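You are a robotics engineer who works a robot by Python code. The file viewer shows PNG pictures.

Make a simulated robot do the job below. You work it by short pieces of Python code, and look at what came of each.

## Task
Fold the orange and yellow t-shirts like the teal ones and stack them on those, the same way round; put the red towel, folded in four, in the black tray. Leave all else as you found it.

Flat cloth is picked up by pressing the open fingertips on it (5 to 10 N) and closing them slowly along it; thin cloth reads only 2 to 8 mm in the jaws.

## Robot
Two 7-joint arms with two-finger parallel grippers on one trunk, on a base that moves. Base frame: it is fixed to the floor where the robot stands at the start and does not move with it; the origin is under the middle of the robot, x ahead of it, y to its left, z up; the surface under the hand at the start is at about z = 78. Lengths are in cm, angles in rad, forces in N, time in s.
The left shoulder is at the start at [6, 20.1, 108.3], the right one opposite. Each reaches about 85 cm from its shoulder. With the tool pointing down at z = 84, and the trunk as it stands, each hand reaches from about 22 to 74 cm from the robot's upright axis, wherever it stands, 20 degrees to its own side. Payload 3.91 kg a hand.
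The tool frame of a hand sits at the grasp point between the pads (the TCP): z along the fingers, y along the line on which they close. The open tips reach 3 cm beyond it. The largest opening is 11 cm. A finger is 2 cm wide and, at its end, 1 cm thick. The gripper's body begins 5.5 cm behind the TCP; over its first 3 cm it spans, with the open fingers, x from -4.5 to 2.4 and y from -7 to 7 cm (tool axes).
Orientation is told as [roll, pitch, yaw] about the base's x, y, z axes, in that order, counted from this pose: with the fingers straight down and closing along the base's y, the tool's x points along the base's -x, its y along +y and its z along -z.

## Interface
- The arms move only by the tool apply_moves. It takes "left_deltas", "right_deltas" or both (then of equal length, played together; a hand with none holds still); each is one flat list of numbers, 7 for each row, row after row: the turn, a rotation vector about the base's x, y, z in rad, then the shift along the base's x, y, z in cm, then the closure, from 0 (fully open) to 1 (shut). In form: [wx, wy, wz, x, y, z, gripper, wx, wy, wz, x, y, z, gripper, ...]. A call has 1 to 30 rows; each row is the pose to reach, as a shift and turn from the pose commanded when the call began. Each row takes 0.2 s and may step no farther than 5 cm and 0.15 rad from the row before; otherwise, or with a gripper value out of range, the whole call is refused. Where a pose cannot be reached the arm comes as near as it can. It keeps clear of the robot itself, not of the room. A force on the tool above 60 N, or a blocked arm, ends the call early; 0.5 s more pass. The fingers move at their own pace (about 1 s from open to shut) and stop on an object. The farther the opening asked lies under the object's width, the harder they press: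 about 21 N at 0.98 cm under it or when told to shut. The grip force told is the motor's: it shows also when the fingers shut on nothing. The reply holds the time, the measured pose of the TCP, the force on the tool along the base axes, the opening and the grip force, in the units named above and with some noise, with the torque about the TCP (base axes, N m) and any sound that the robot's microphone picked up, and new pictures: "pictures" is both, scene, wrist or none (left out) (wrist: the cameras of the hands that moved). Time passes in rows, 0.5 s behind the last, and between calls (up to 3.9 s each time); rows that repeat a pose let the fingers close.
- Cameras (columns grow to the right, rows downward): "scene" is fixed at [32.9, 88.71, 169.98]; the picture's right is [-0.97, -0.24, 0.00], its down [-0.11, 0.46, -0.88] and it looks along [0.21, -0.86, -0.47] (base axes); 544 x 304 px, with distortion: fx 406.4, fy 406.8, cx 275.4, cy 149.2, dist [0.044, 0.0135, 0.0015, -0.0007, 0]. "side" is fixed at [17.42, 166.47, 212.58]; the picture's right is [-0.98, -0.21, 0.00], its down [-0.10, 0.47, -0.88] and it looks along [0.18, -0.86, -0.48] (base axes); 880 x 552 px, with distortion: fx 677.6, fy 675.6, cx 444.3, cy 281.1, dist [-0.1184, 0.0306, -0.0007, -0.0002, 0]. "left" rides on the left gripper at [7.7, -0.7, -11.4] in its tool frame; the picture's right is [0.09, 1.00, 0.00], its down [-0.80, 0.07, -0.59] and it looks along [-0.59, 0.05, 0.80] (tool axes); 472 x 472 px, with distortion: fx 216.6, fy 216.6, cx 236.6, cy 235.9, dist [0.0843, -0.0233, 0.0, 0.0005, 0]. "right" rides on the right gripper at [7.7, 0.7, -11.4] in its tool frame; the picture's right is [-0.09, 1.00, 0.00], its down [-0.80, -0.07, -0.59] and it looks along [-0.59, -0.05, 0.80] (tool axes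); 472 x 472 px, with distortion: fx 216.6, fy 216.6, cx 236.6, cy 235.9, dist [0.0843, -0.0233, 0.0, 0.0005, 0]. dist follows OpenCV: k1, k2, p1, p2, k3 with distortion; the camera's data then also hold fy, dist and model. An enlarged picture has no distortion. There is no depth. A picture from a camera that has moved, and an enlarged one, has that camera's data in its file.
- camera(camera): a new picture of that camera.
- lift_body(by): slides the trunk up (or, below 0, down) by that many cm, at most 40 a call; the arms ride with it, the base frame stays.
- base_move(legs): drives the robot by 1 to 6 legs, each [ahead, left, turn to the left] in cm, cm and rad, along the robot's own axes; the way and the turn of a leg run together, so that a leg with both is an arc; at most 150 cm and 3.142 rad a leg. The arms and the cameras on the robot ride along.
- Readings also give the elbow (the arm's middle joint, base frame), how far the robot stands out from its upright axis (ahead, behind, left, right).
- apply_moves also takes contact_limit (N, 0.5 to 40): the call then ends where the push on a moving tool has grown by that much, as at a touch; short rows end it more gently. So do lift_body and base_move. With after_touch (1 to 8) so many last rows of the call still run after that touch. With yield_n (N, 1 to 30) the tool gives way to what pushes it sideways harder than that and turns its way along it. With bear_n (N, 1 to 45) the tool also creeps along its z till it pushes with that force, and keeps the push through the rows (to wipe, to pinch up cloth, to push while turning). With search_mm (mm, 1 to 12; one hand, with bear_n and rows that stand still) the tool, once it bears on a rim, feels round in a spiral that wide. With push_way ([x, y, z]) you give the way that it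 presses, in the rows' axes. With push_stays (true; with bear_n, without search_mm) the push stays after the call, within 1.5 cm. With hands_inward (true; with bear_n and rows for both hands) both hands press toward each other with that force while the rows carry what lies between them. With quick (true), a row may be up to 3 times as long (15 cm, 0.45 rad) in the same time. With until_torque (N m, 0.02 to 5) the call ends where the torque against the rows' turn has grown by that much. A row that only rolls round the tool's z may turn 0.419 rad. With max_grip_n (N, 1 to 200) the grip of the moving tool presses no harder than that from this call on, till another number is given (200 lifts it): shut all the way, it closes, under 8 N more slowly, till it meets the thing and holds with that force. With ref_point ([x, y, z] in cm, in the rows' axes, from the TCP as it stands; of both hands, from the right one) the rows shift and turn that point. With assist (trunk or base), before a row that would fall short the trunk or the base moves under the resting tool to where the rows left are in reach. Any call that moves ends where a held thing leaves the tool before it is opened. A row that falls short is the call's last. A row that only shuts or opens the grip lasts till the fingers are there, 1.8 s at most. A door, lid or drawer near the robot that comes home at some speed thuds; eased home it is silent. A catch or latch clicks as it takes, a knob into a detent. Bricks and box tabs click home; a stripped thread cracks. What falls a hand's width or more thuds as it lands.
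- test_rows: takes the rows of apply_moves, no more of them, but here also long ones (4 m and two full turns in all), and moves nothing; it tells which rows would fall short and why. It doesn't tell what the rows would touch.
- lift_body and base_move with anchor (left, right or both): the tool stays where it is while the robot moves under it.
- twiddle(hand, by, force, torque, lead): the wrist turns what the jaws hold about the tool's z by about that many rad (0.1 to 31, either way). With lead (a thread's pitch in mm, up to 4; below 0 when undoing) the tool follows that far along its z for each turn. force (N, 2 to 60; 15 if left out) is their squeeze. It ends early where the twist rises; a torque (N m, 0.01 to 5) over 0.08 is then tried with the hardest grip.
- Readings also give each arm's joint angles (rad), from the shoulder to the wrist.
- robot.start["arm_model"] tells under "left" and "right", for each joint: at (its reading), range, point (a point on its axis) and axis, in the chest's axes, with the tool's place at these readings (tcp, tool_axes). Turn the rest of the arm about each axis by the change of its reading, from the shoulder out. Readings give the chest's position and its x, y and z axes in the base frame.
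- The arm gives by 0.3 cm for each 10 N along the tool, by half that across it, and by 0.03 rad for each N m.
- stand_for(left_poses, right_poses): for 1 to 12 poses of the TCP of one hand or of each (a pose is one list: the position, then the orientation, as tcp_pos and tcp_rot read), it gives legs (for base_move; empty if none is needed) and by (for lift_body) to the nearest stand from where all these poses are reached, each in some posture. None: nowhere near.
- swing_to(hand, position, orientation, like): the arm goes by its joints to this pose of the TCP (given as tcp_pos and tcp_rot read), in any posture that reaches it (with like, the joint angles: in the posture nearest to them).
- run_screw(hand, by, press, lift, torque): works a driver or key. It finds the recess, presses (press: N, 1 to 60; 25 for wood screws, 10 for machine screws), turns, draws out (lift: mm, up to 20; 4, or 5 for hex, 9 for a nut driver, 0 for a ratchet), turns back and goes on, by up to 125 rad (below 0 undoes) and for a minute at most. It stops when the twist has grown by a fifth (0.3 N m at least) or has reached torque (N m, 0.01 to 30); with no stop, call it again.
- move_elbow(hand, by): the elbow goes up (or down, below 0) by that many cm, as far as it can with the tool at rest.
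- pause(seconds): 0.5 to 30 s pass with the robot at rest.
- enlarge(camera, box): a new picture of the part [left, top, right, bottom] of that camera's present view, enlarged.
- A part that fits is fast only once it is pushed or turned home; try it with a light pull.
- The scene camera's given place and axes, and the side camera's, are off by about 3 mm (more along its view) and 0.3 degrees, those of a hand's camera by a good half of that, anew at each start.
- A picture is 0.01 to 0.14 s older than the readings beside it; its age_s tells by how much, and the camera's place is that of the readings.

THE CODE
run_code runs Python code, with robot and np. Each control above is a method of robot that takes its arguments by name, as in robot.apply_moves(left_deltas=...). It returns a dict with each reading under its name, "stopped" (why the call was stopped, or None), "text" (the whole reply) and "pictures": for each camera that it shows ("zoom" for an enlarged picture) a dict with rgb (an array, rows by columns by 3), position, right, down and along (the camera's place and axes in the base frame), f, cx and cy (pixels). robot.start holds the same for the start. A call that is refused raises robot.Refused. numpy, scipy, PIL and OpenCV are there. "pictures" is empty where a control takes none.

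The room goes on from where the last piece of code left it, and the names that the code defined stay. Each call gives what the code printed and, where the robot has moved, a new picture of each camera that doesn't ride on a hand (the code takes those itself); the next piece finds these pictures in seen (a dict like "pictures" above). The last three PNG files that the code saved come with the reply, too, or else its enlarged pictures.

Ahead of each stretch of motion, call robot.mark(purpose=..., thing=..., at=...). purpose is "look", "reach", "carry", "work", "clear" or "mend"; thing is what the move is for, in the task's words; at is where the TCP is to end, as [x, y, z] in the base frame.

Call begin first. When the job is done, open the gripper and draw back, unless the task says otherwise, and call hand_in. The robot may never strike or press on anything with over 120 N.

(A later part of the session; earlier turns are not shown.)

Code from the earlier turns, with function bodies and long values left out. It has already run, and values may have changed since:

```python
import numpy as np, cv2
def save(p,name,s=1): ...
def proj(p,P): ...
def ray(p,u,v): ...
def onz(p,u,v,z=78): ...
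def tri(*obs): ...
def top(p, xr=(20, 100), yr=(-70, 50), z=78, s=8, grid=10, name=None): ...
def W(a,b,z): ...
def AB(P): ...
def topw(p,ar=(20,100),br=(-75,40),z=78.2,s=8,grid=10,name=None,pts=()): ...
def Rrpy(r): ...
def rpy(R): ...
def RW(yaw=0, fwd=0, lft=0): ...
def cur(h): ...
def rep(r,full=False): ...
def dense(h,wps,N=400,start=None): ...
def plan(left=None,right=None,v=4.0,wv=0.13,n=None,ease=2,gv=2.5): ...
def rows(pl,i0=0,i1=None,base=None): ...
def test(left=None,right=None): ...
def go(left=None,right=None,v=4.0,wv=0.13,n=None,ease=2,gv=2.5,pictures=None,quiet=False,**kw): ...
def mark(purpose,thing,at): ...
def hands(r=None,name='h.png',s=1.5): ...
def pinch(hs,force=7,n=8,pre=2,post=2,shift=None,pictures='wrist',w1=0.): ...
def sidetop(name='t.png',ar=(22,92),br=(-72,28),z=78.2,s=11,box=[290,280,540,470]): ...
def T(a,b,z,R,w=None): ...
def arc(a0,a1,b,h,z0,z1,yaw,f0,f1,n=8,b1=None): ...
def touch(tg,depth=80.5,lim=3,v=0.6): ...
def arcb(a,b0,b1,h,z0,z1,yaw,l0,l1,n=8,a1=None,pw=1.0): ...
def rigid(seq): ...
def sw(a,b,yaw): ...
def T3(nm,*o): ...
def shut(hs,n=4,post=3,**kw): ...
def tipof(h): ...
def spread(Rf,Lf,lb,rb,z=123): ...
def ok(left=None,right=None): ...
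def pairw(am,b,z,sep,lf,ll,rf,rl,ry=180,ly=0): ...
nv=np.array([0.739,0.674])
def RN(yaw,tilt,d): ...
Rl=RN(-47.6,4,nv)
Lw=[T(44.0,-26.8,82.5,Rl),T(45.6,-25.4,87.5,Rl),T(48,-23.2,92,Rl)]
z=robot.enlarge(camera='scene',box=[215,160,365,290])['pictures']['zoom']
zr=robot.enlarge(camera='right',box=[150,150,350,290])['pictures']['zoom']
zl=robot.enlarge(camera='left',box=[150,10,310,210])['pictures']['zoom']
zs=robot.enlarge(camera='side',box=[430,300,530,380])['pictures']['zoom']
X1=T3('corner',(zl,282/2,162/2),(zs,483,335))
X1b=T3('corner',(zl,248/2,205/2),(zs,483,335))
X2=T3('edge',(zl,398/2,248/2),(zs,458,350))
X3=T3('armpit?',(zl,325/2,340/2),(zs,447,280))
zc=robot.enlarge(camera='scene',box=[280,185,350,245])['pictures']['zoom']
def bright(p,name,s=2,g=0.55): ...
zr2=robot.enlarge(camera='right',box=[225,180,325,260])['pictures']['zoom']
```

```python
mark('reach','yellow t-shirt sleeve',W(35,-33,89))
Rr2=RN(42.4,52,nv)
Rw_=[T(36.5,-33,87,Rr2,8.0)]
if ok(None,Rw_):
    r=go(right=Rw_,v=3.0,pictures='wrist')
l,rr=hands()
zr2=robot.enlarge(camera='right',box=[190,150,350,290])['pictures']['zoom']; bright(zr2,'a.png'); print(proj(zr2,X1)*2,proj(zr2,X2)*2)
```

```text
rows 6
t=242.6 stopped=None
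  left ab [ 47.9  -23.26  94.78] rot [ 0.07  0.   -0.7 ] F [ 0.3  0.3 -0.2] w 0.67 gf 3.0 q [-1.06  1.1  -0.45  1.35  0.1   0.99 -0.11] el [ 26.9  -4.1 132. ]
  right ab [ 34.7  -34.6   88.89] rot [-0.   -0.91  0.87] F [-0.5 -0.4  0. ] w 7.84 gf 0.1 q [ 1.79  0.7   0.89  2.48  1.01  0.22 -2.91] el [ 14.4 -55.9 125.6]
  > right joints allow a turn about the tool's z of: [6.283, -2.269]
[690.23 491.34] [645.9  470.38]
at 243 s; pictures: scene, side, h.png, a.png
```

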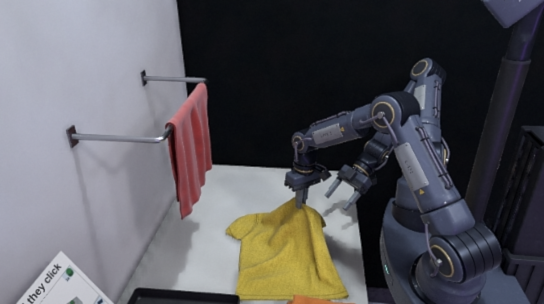

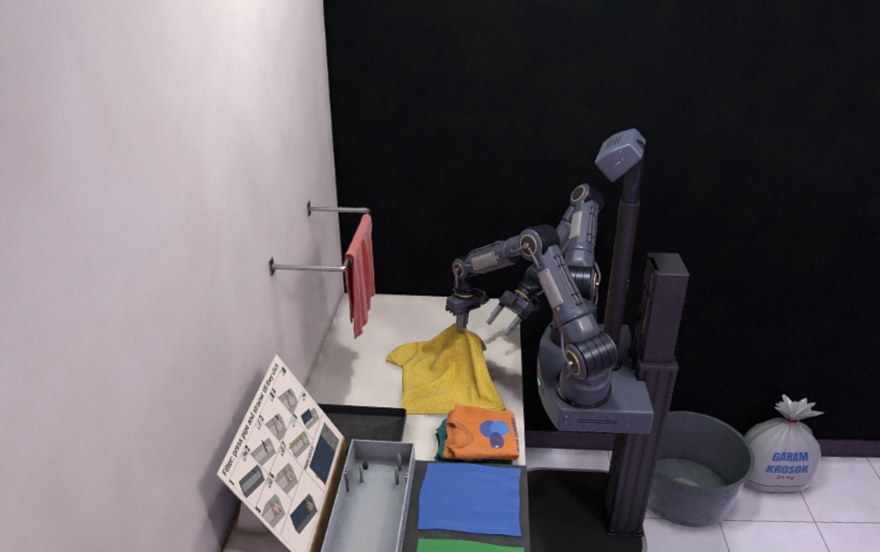

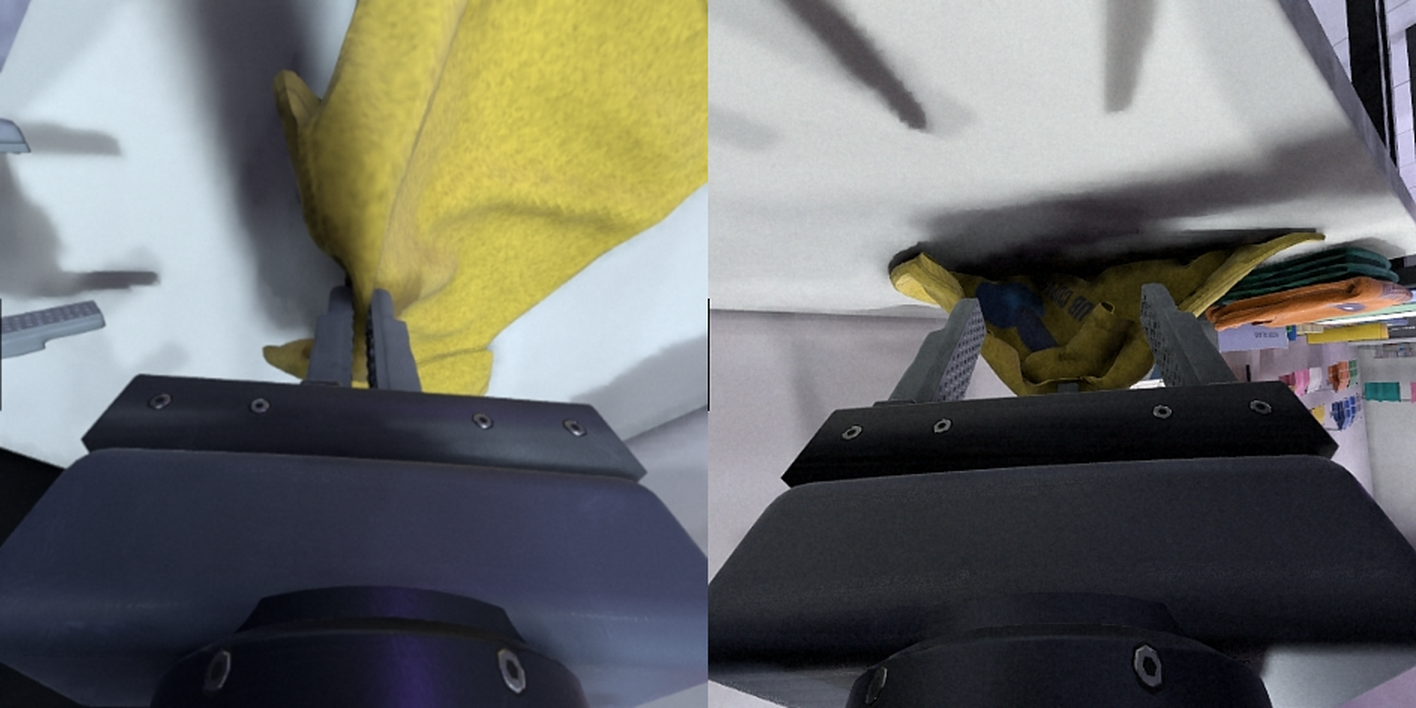

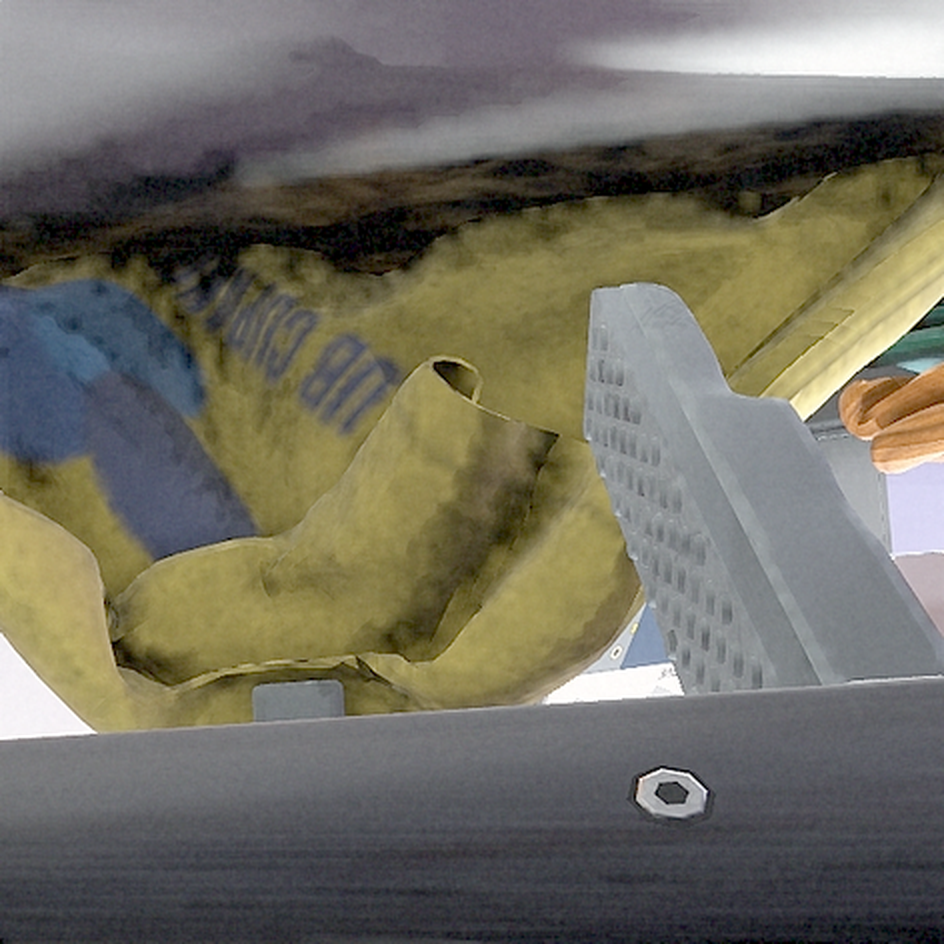

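```python
zrA=zr2
Rl2=RW(-47.6,-15,-45)
Lw=[T(48.5,-21.5,94.5,Rl2)]
mark('mend','yellow t-shirt',Lw[-1][0])
if ok(Lw):
    r=go(left=Lw,v=3.0,wv=0.12)
l,rr=hands()
zr2=robot.enlarge(camera='right',box=[190,150,350,290])['pictures']['zoom']; bright(zr2,'a.png')
zc=robot.enlarge(camera='scene',box=[260,170,360,245])['pictures']['zoom']; save(zc,'c.png',2)
```

```text
rows 10
t=244.9 stopped=None
  left ab [ 49.23 -19.37  96.54] rot [-0.77 -0.37 -0.54] F [ 0.2  0.  -0.2] w 0.67 gf 2.2 q [-0.3   0.91  0.1   1.59  0.61  0.81 -0.89] el [ 35.   16.4 130.9]
  right ab [ 34.71 -34.59  88.9 ] rot [-0.   -0.91  0.87] F [-0.5 -0.6  0.5] w 7.84 gf 0.1 q [ 1.79  0.69  0.88  2.48  1.01  0.23 -2.91] el [ 14.4 -55.8 125.7]
  > left joints allow a turn about the tool's z of: [3.316, -4.189]
at 245 s; pictures: scene, side, h.png, a.png, c.png
```

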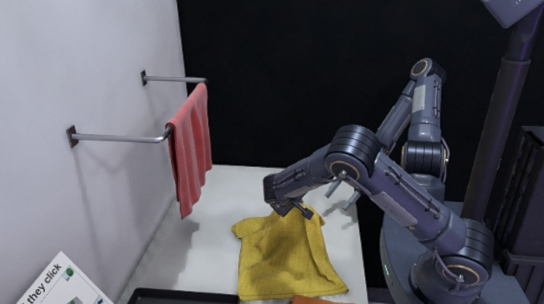

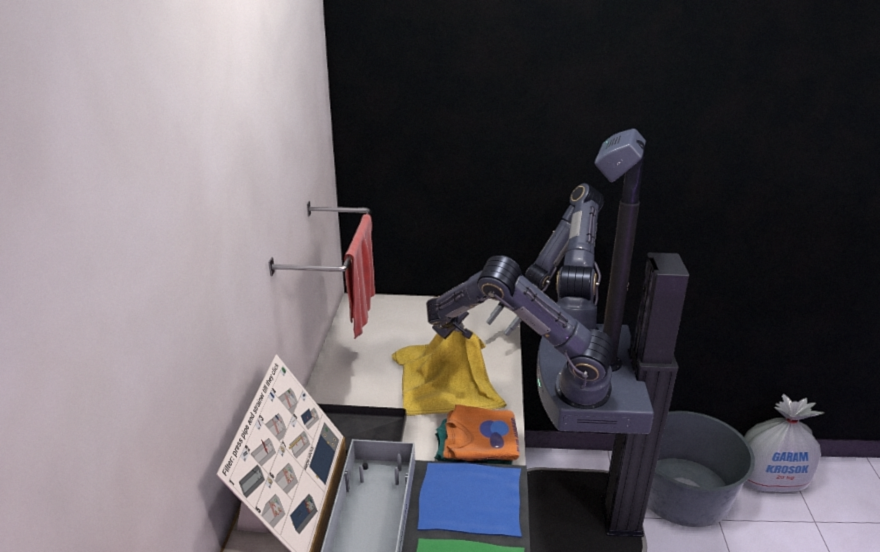

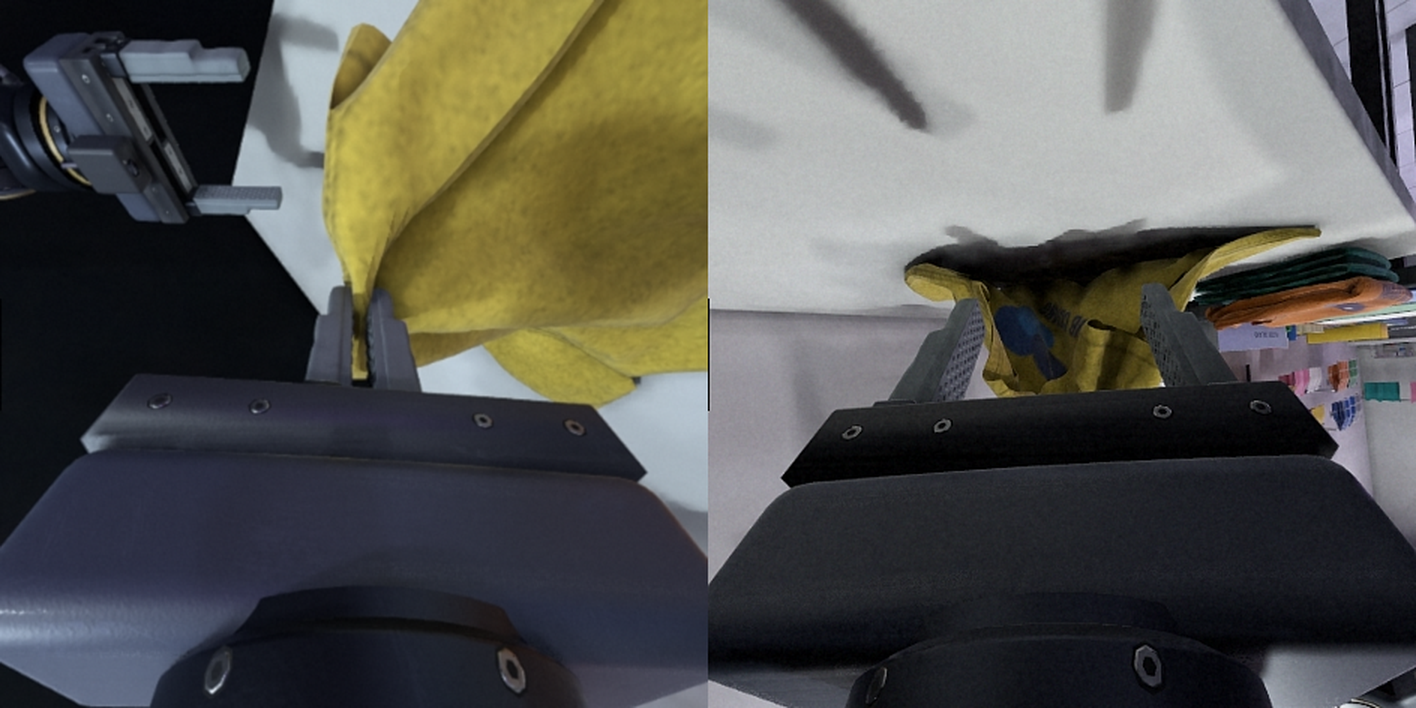

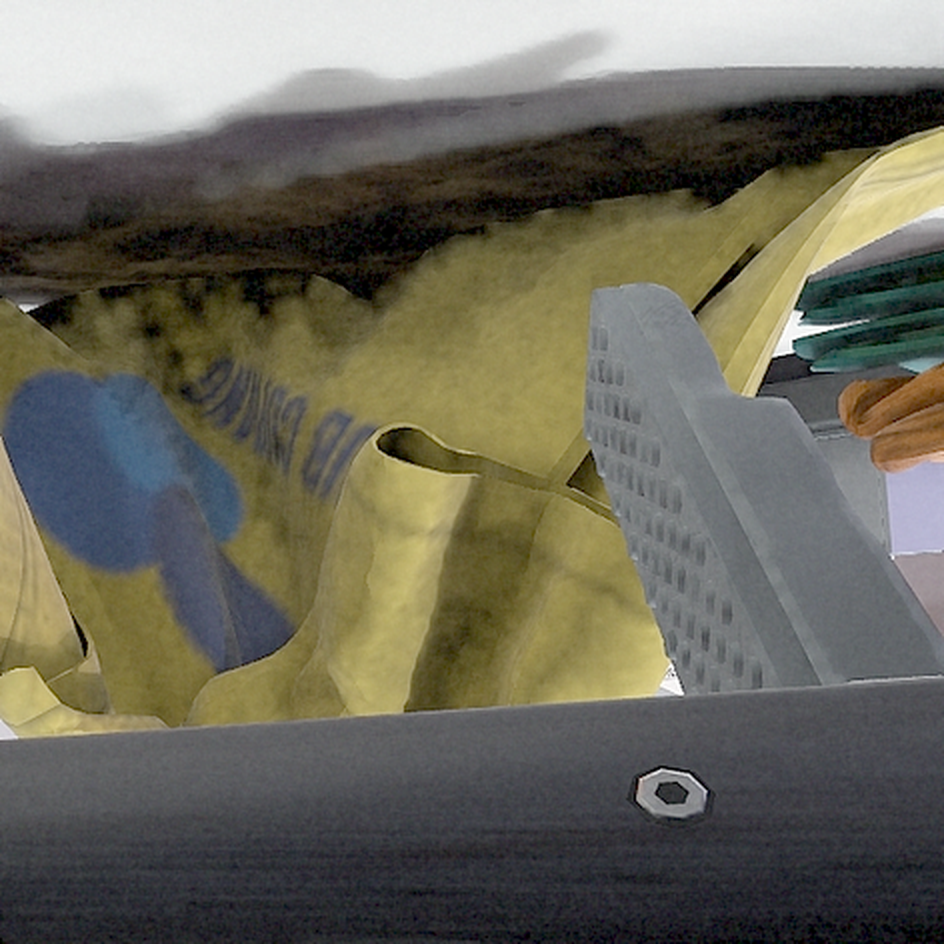

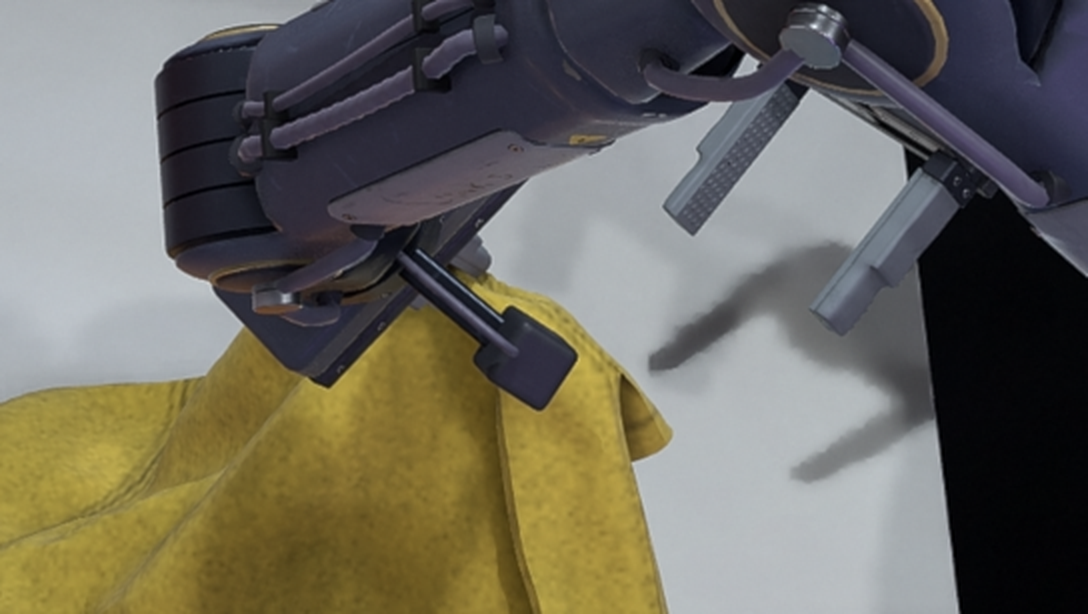

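```python
zrB=zr2
C1=T3('C1',(l,358/1.5,25/1.5),(zc,672/2,433/2))
print(proj(zr2,C1)*2)
for nm,(u,v) in dict(Ct=(385,440),mid=(478,470),m2=(560,495)).items():
    d=ray(zr2,u/2,v/2); print(nm,[AB(zr2['position']+d*t).round(1).tolist() for t in (28,31,34,37,40)],[round(float(np.linalg.norm(zr2['position']+d*t-C1)),1) for t in (28,31,34,37,40)])
print(AB(zr2['position']))
```

```text
C1 [ 39.96 -18.14  89.83] [0.43 0.43]
[717.36 575.99]
Ct [[44.0, -23.9, 86.4], [46.2, -21.8, 86.1], [48.3, -19.7, 85.7], [50.4, -17.7, 85.4], [52.6, -15.6, 85.0]] [7.8, 8.1, 9.4, 11.4, 13.7]
mid [[42.7, -22.5, 87.2], [44.7, -20.3, 87.0], [46.7, -18.0, 86.7], [48.7, -15.8, 86.4], [50.7, -13.6, 86.1]] [5.8, 5.9, 7.4, 9.6, 12.2]
m2 [[41.5, -21.4, 87.9], [43.3, -19.0, 87.7], [45.2, -16.7, 87.5], [47.0, -14.4, 87.3], [48.9, -12.0, 87.1]] [4.1, 4.1, 5.9, 8.4, 11.2]
[ 24.11 -43.29  89.8 ]
at 245 s; pictures: none, as the robot has not moved
```

```python
Rr3=RN(42.4,66,nv)
Rw_=[T(43.0,-23.8,87.2,Rr3,4.8)]
mark('reach','yellow t-shirt sleeve',Rw_[-1][0])
if ok(None,Rw_):
    r=go(right=Rw_,v=3.0,pictures='wrist')
l,rr=hands()
zr2=robot.enlarge(camera='right',box=[150,110,330,290])['pictures']['zoom']; bright(zr2,'a.png')
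```

```text
rows 6
t=247.0 stopped=None
  left ab [ 49.22 -19.4   96.53] rot [-0.76 -0.37 -0.54] F [ 0.1 -0.2 -0.2] w 0.67 gf 2.5 q [-0.3   0.91  0.09  1.59  0.61  0.82 -0.89] el [ 35.   16.3 130.9]
  right ab [ 41.05 -25.63  88.34] rot [ 0.   -1.15  0.88] F [-0.8 -0.9  0.9] w 4.78 gf 0.1 q [ 1.69  1.39  1.05  2.46  0.5  -0.25 -2.58] el [ 15.8 -60.1 103.1]
  > right joints allow a turn about the tool's z of: [6.283, -2.443]
at 247 s; pictures: scene, side, h.png, a.png
```

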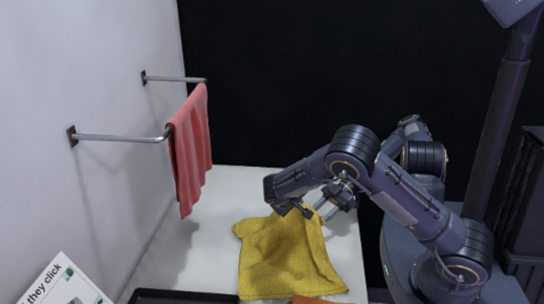

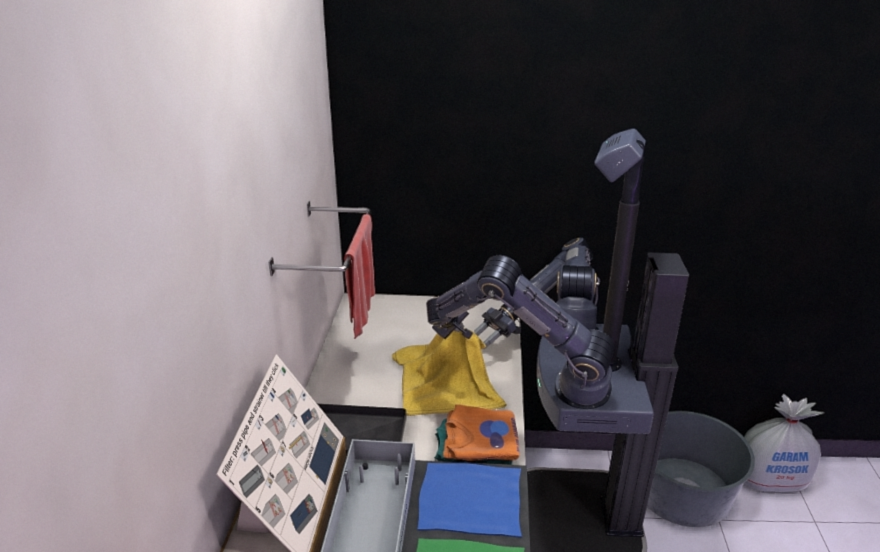

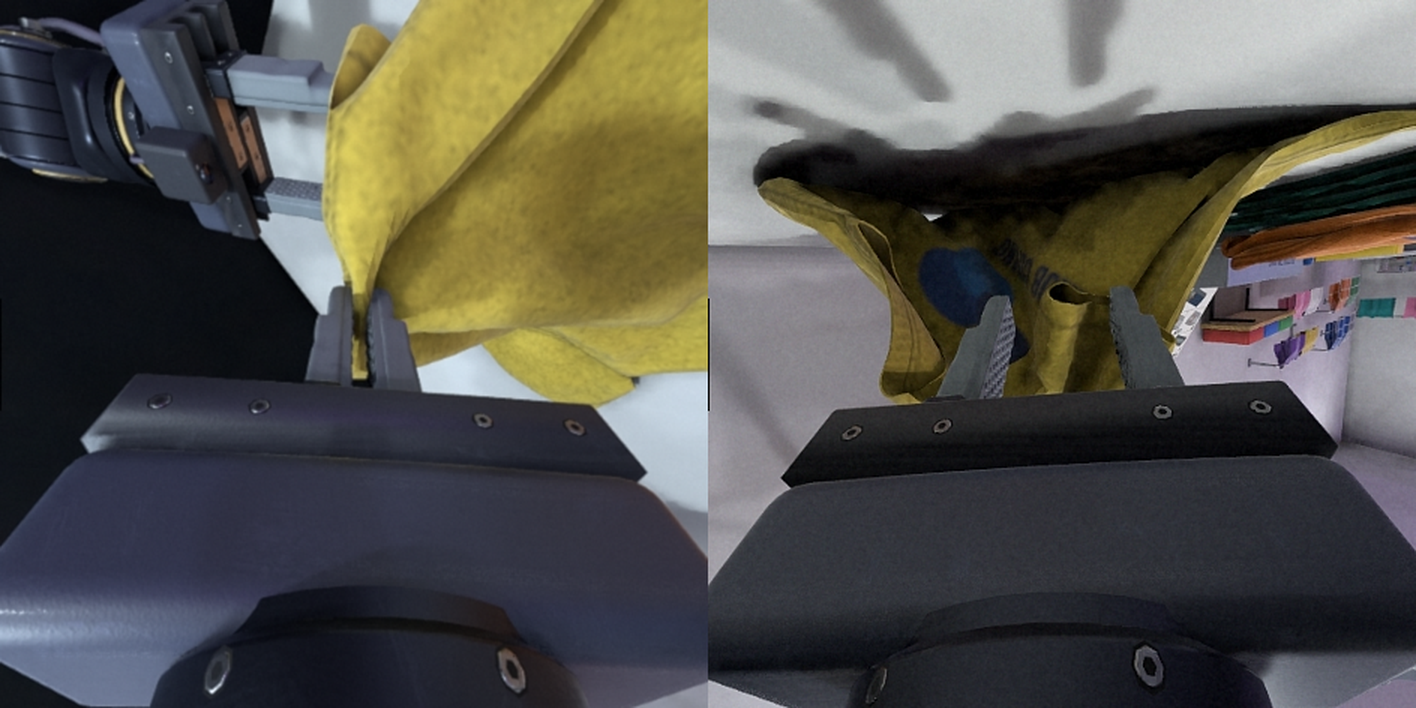

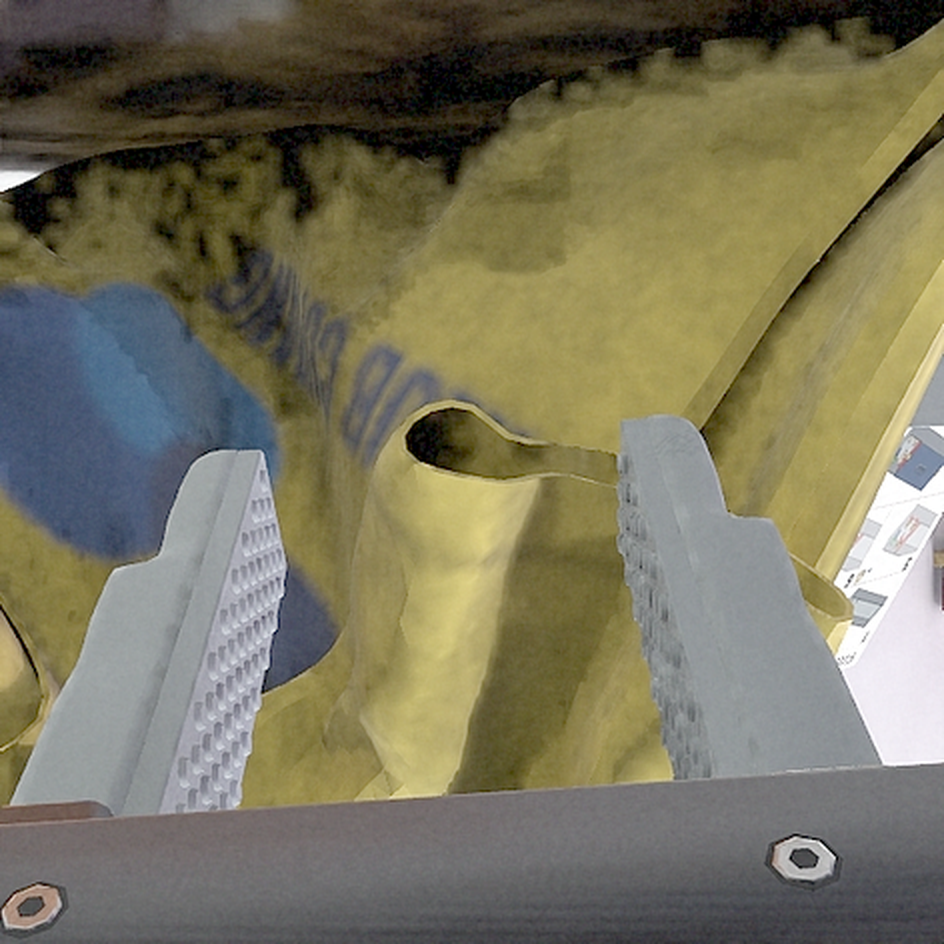

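```python
zrC=zr2
Ct=T3('Ct left',(zrB,378/2,443/2),(zrC,406/2,440/2))
T3('loop top',(zrB,405/2,426/2),(zrC,447/2,402/2))
M=T3('near lip',(zrB,478/2,474/2),(zrC,542/2,477/2))
C1=T3('C1',(l,358/1.5,25/1.5),(zrC,850/2,612/2))
p,R,w=cur('right'); tip=p+3*R[:,2]
for X in (Ct,M,C1): print((X-tip)@R)
```

```text
Ct left [ 45.1  -23.04  86.35] [0.02 0.02]
loop top [ 45.53 -21.75  85.84] [0.01 0.01]
near lip [ 43.93 -21.2   87.14] [0.05 0.05]
C1 [ 40.36 -17.93  89.59] [0.16 0.16]
[-0.1  -0.82  2.14]
[-0.98  1.33  2.16]
[-3.04  6.15  0.77]
at 247 s; pictures: none, as the robot has not moved
```

```python
p,R,w=cur('right')
tgt=p+R@np.array([-1.6,-0.3,4.2])
mark('reach','yellow t-shirt sleeve',tgt)
r=go(right=[(tgt,Rr3,4.8)],v=1.6,ease=1,quiet=True)
r=shut(['right'],n=4,post=2,pictures='wrist')
l,rr=hands(); print(tipof('right'))
```

```text
t=255.8 stopped=None
  left ab [ 49.22 -19.4   96.53] rot [-0.76 -0.37 -0.54] F [ 0.1 -0.2 -0.4] w 0.67 gf 2.9 q [-0.3   0.9   0.09  1.59  0.61  0.81 -0.89] el [ 35.   16.3 130.9]
  right ab [ 44.55 -22.78  88.15] rot [ 0.   -1.16  0.88] F [-0.6 -0.9  0.9] w 0.45 gf 6.1 q [ 1.53  1.5   1.09  2.4   0.47 -0.39 -2.52] el [ 21.1 -58.7  99.3]
  > right joints allow a turn about the tool's z of: [6.283, -3.316]
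[ 46.57 -20.93  86.94]
at 256 s; pictures: scene, side, h.png
```

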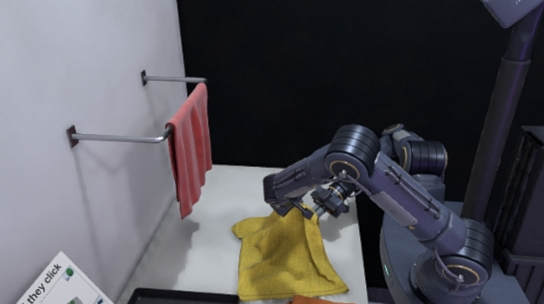

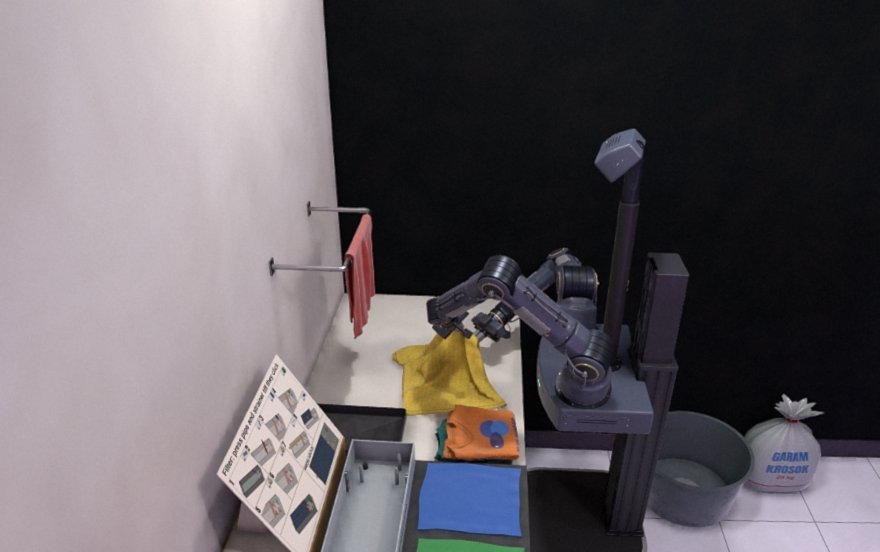

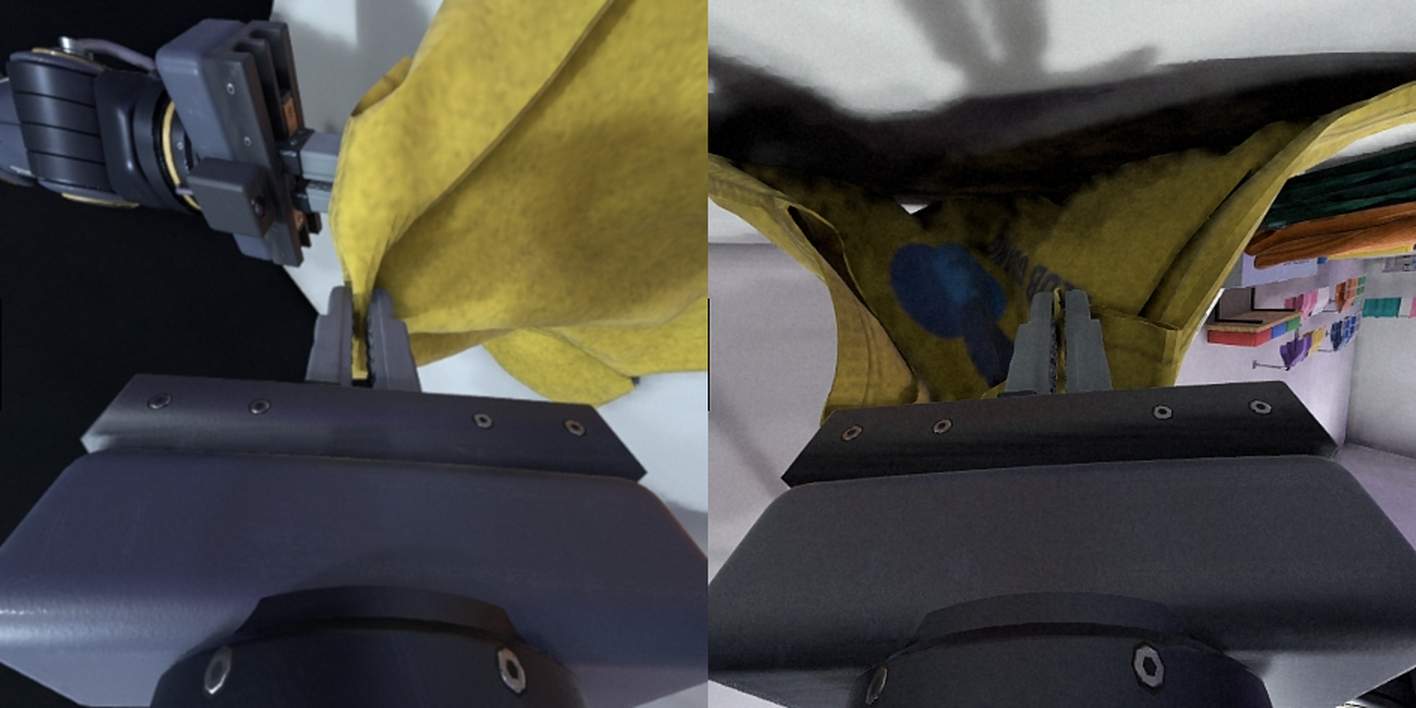

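```python
d2=np.array([0.9,0.43])
Lw=[T(47,-23.5,91.5,Rl2),T(45.3,-25.7,87.0,Rl2)]
Rw_=[T(42.3,-24.8,85.6,RN(35,56,nv)),T(38.3,-28.6,84.8,RN(24,42,d2))]
mark('mend','yellow t-shirt sleeve',Rw_[-1][0])
if ok(Lw,Rw_):
    r=go(left=Lw,right=Rw_,v=2.2,wv=0.1)
l,rr=hands()
```

```text
rows 8
t=257.9 stopped=None
  left ab [ 46.03 -23.63  89.03] rot [-0.76 -0.37 -0.55] F [-0.6 -0.3 -0.1] w 0.67 gf 2.8 q [-0.3   1.09  0.16  1.62  0.67  0.61 -0.99] el [ 38.6  13.9 126.3]
  right ab [ 36.62 -29.58  86.95] rot [ 0.02 -0.73  0.55] F [ 0.5 -0.2  0.4] w 0.45 gf 5.8 q [ 1.65  1.26  1.17  2.66  0.65 -0.86 -2.28] el [ 17.3 -60.4 107.2]
  > left joints allow a turn about the tool's z of: [3.316, -4.363]
  > right joints allow a turn about the tool's z of: [0.0, -3.665]
at 258 s; pictures: scene, side, h.png
```

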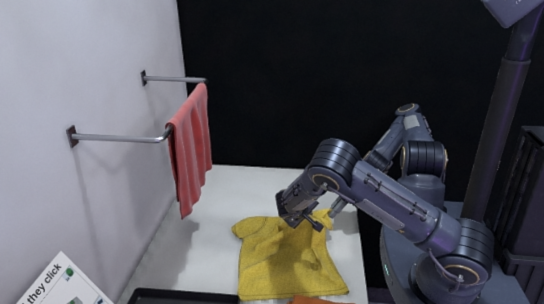

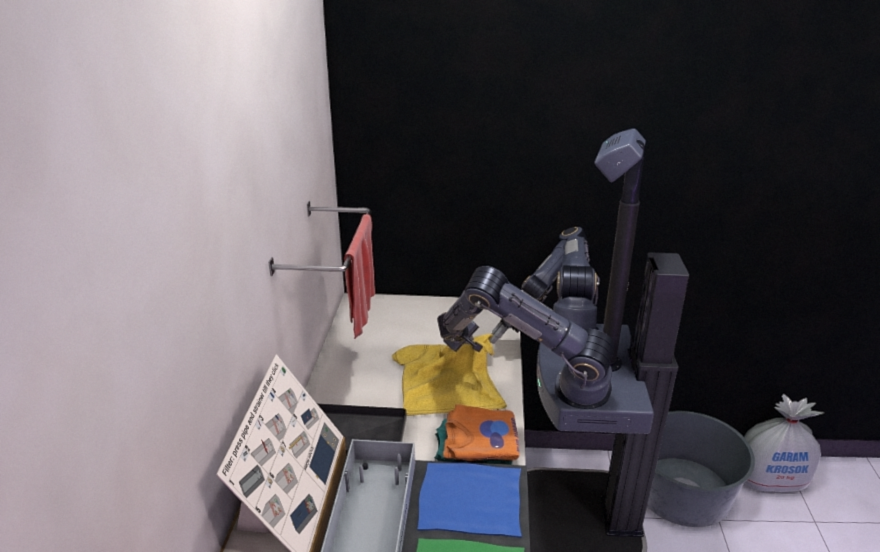

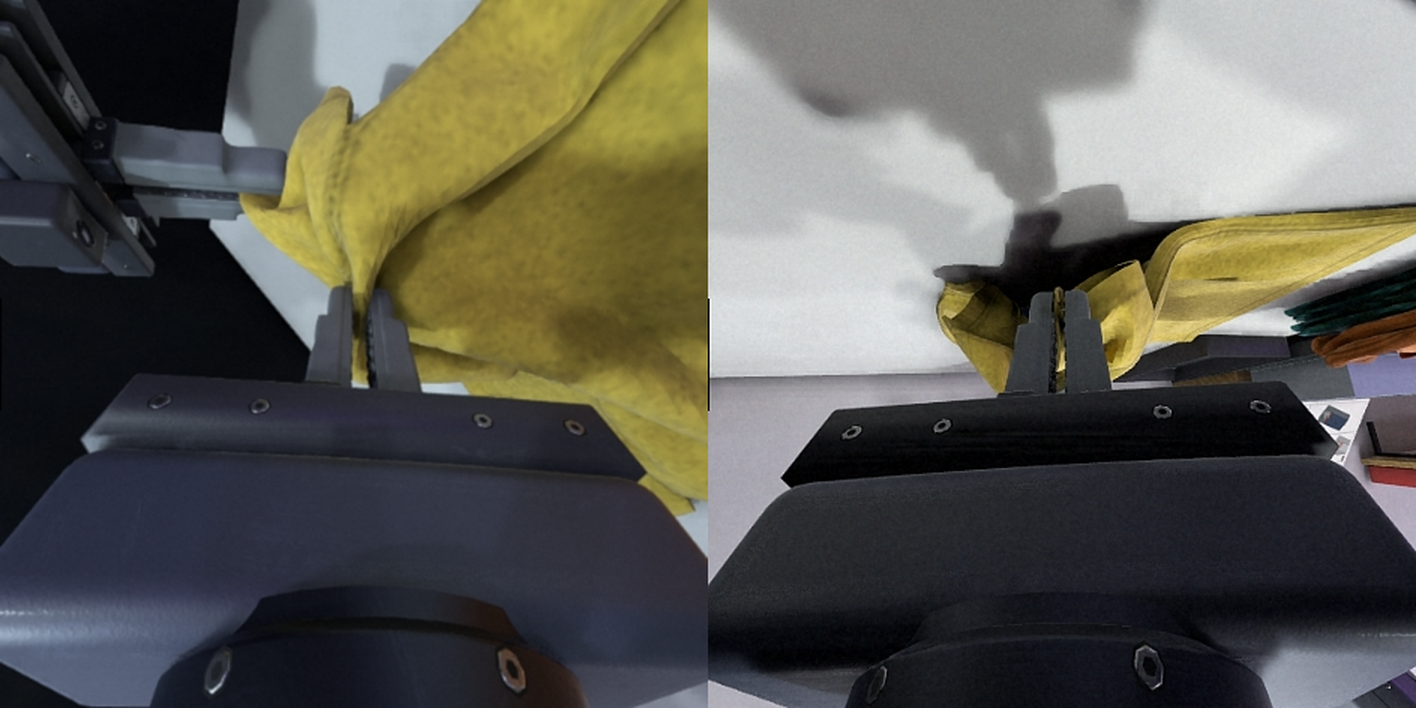

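```python
Lw=[T(45.3,-25.7,87.0,Rl2,2.6),T(46,-23,90.5,Rl2,3.2),T(44,-15,95,RW(-65,-8,-25),3.6),T(40,-6,95,RW(-85,0,-5),3.8)]
Rw_=[T(38.2,-28.7,84.8,RN(24,42,d2)),T(36.5,-30.5,84.5,RN(20,36,d2)),T(33.5,-33,83.3,RN(8,22,(1,0))),T(31.5,-34.3,81.5,RN(-5,10,(1,0)))]
mark('mend','yellow t-shirt sleeve',Rw_[-1][0])
print(ok(Lw,Rw_))
```

```text
NOT OK: right hand would fall short: row 2, 3, 4, 5, 6, 7, 8, 9 (row 2: joint 4 at its end (1 is at the shoulder); short by 0.4 cm and 0.0 rad; another posture of the arm reaches the last pose; with assist the robot looks for a place from which the rows are in reach)
False
at 258 s; pictures: scene, side
```

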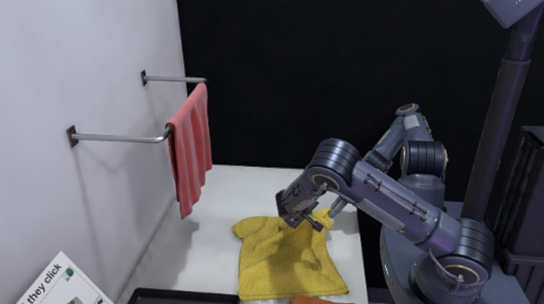

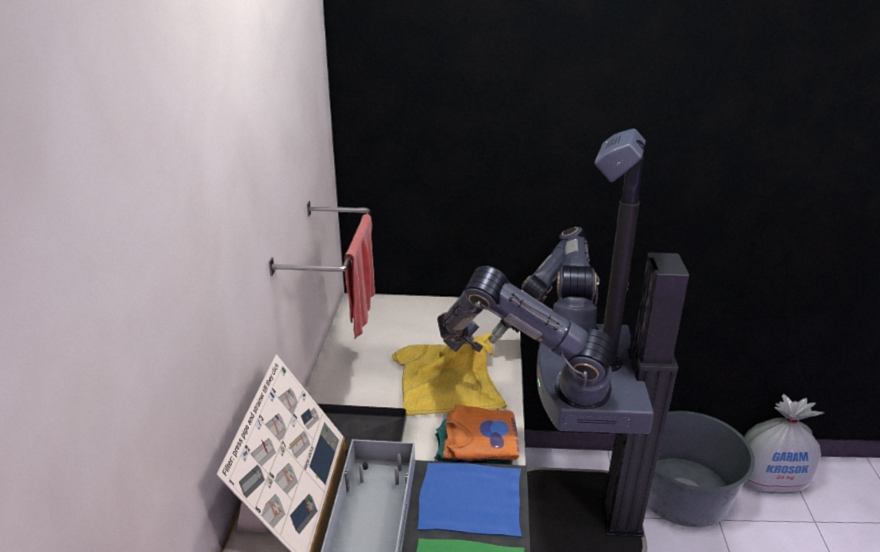

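```python
Rw_=[T(38.2,-28.7,84.8,RW(24,35,18)),T(36.5,-30.5,84.5,RW(20,24,15)),T(33.5,-33,83.3,RW(8,10,8)),T(31.3,-34.3,81.3,RW(-5,0,0))]
if ok(Lw,Rw_):
    r=go(left=Lw,right=Rw_,v=3.5,wv=0.12,gv=1.3)
l,rr=hands(); p=sidetop('t.png')
```

```text
rows 15
t=261.8 stopped=None
  left ab [39.95 -5.7  97.95] rot [-0.01 -0.09 -1.35] F [0.  0.2 0.1] w 3.81 gf 0.1 q [-0.81  0.51 -0.29  2.05 -0.13  0.73 -0.84] el [ 21.2  13.7 140.3]
  right ab [ 31.1  -34.22  84.35] rot [-0.   -0.    0.04] F [ 1.  -0.4 -0.6] w 0.45 gf 5.8 q [ 1.28  0.94  1.12  2.5   1.46 -1.14 -1.9 ] el [ 27.4 -56.8 118.1]
  > left joints allow a turn about the tool's z of: [2.967, -4.887]
  > right joints allow a turn about the tool's z of: [4.887, -1.047]
at 262 s; pictures: scene, side, h.png, t.png
```

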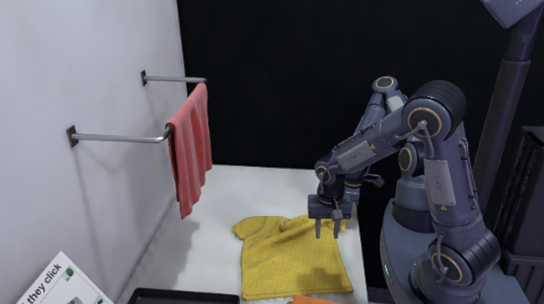

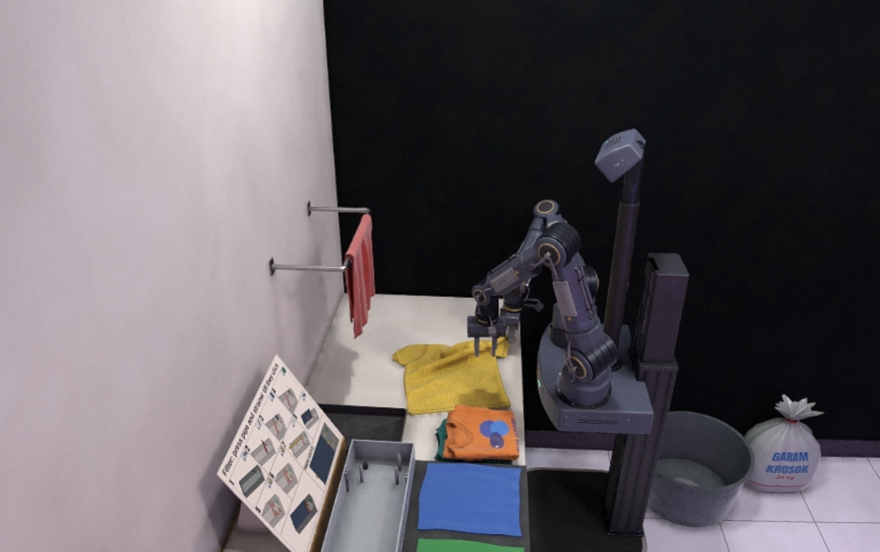

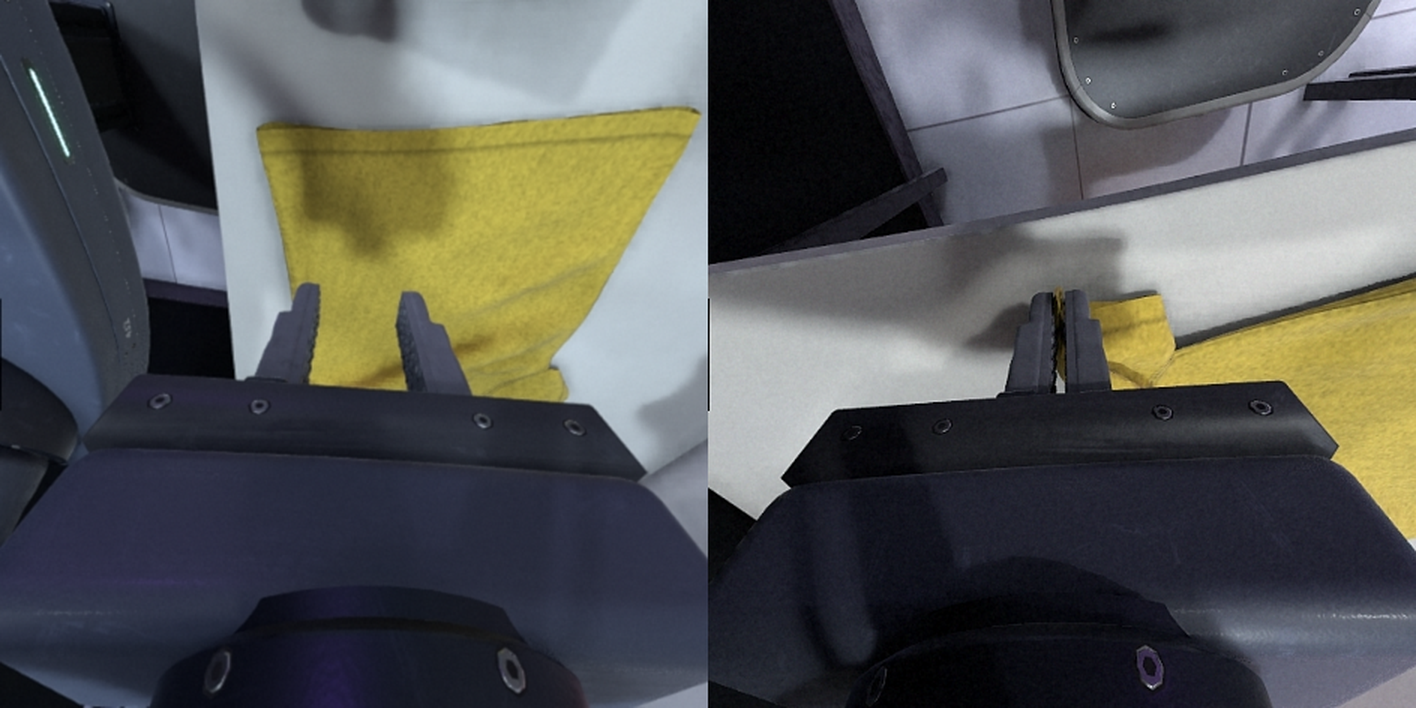

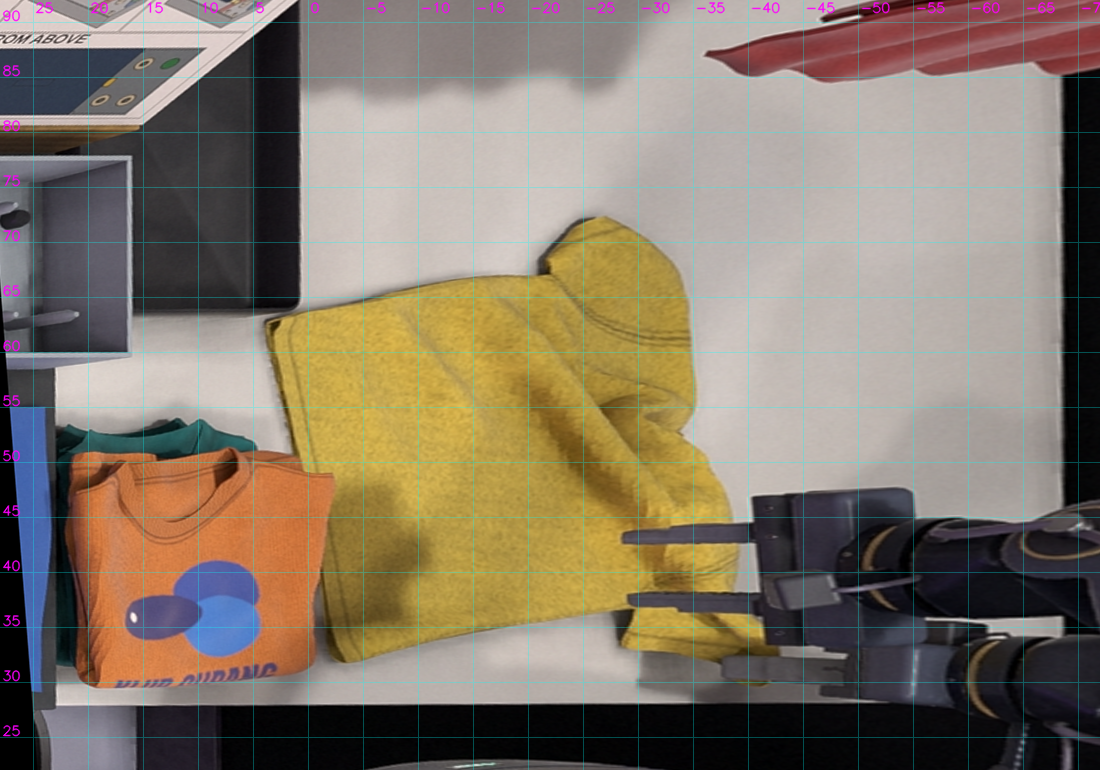

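```python
zc=robot.enlarge(camera='scene',box=[225,190,360,270])['pictures']['zoom']; save(zc,'c.png',2.4)
zs=robot.enlarge(camera='side',box=[385,320,525,400])['pictures']['zoom']; save(zs,'b.png',1.5)
```

```text
at 262 s; pictures: c.png, b.png
```

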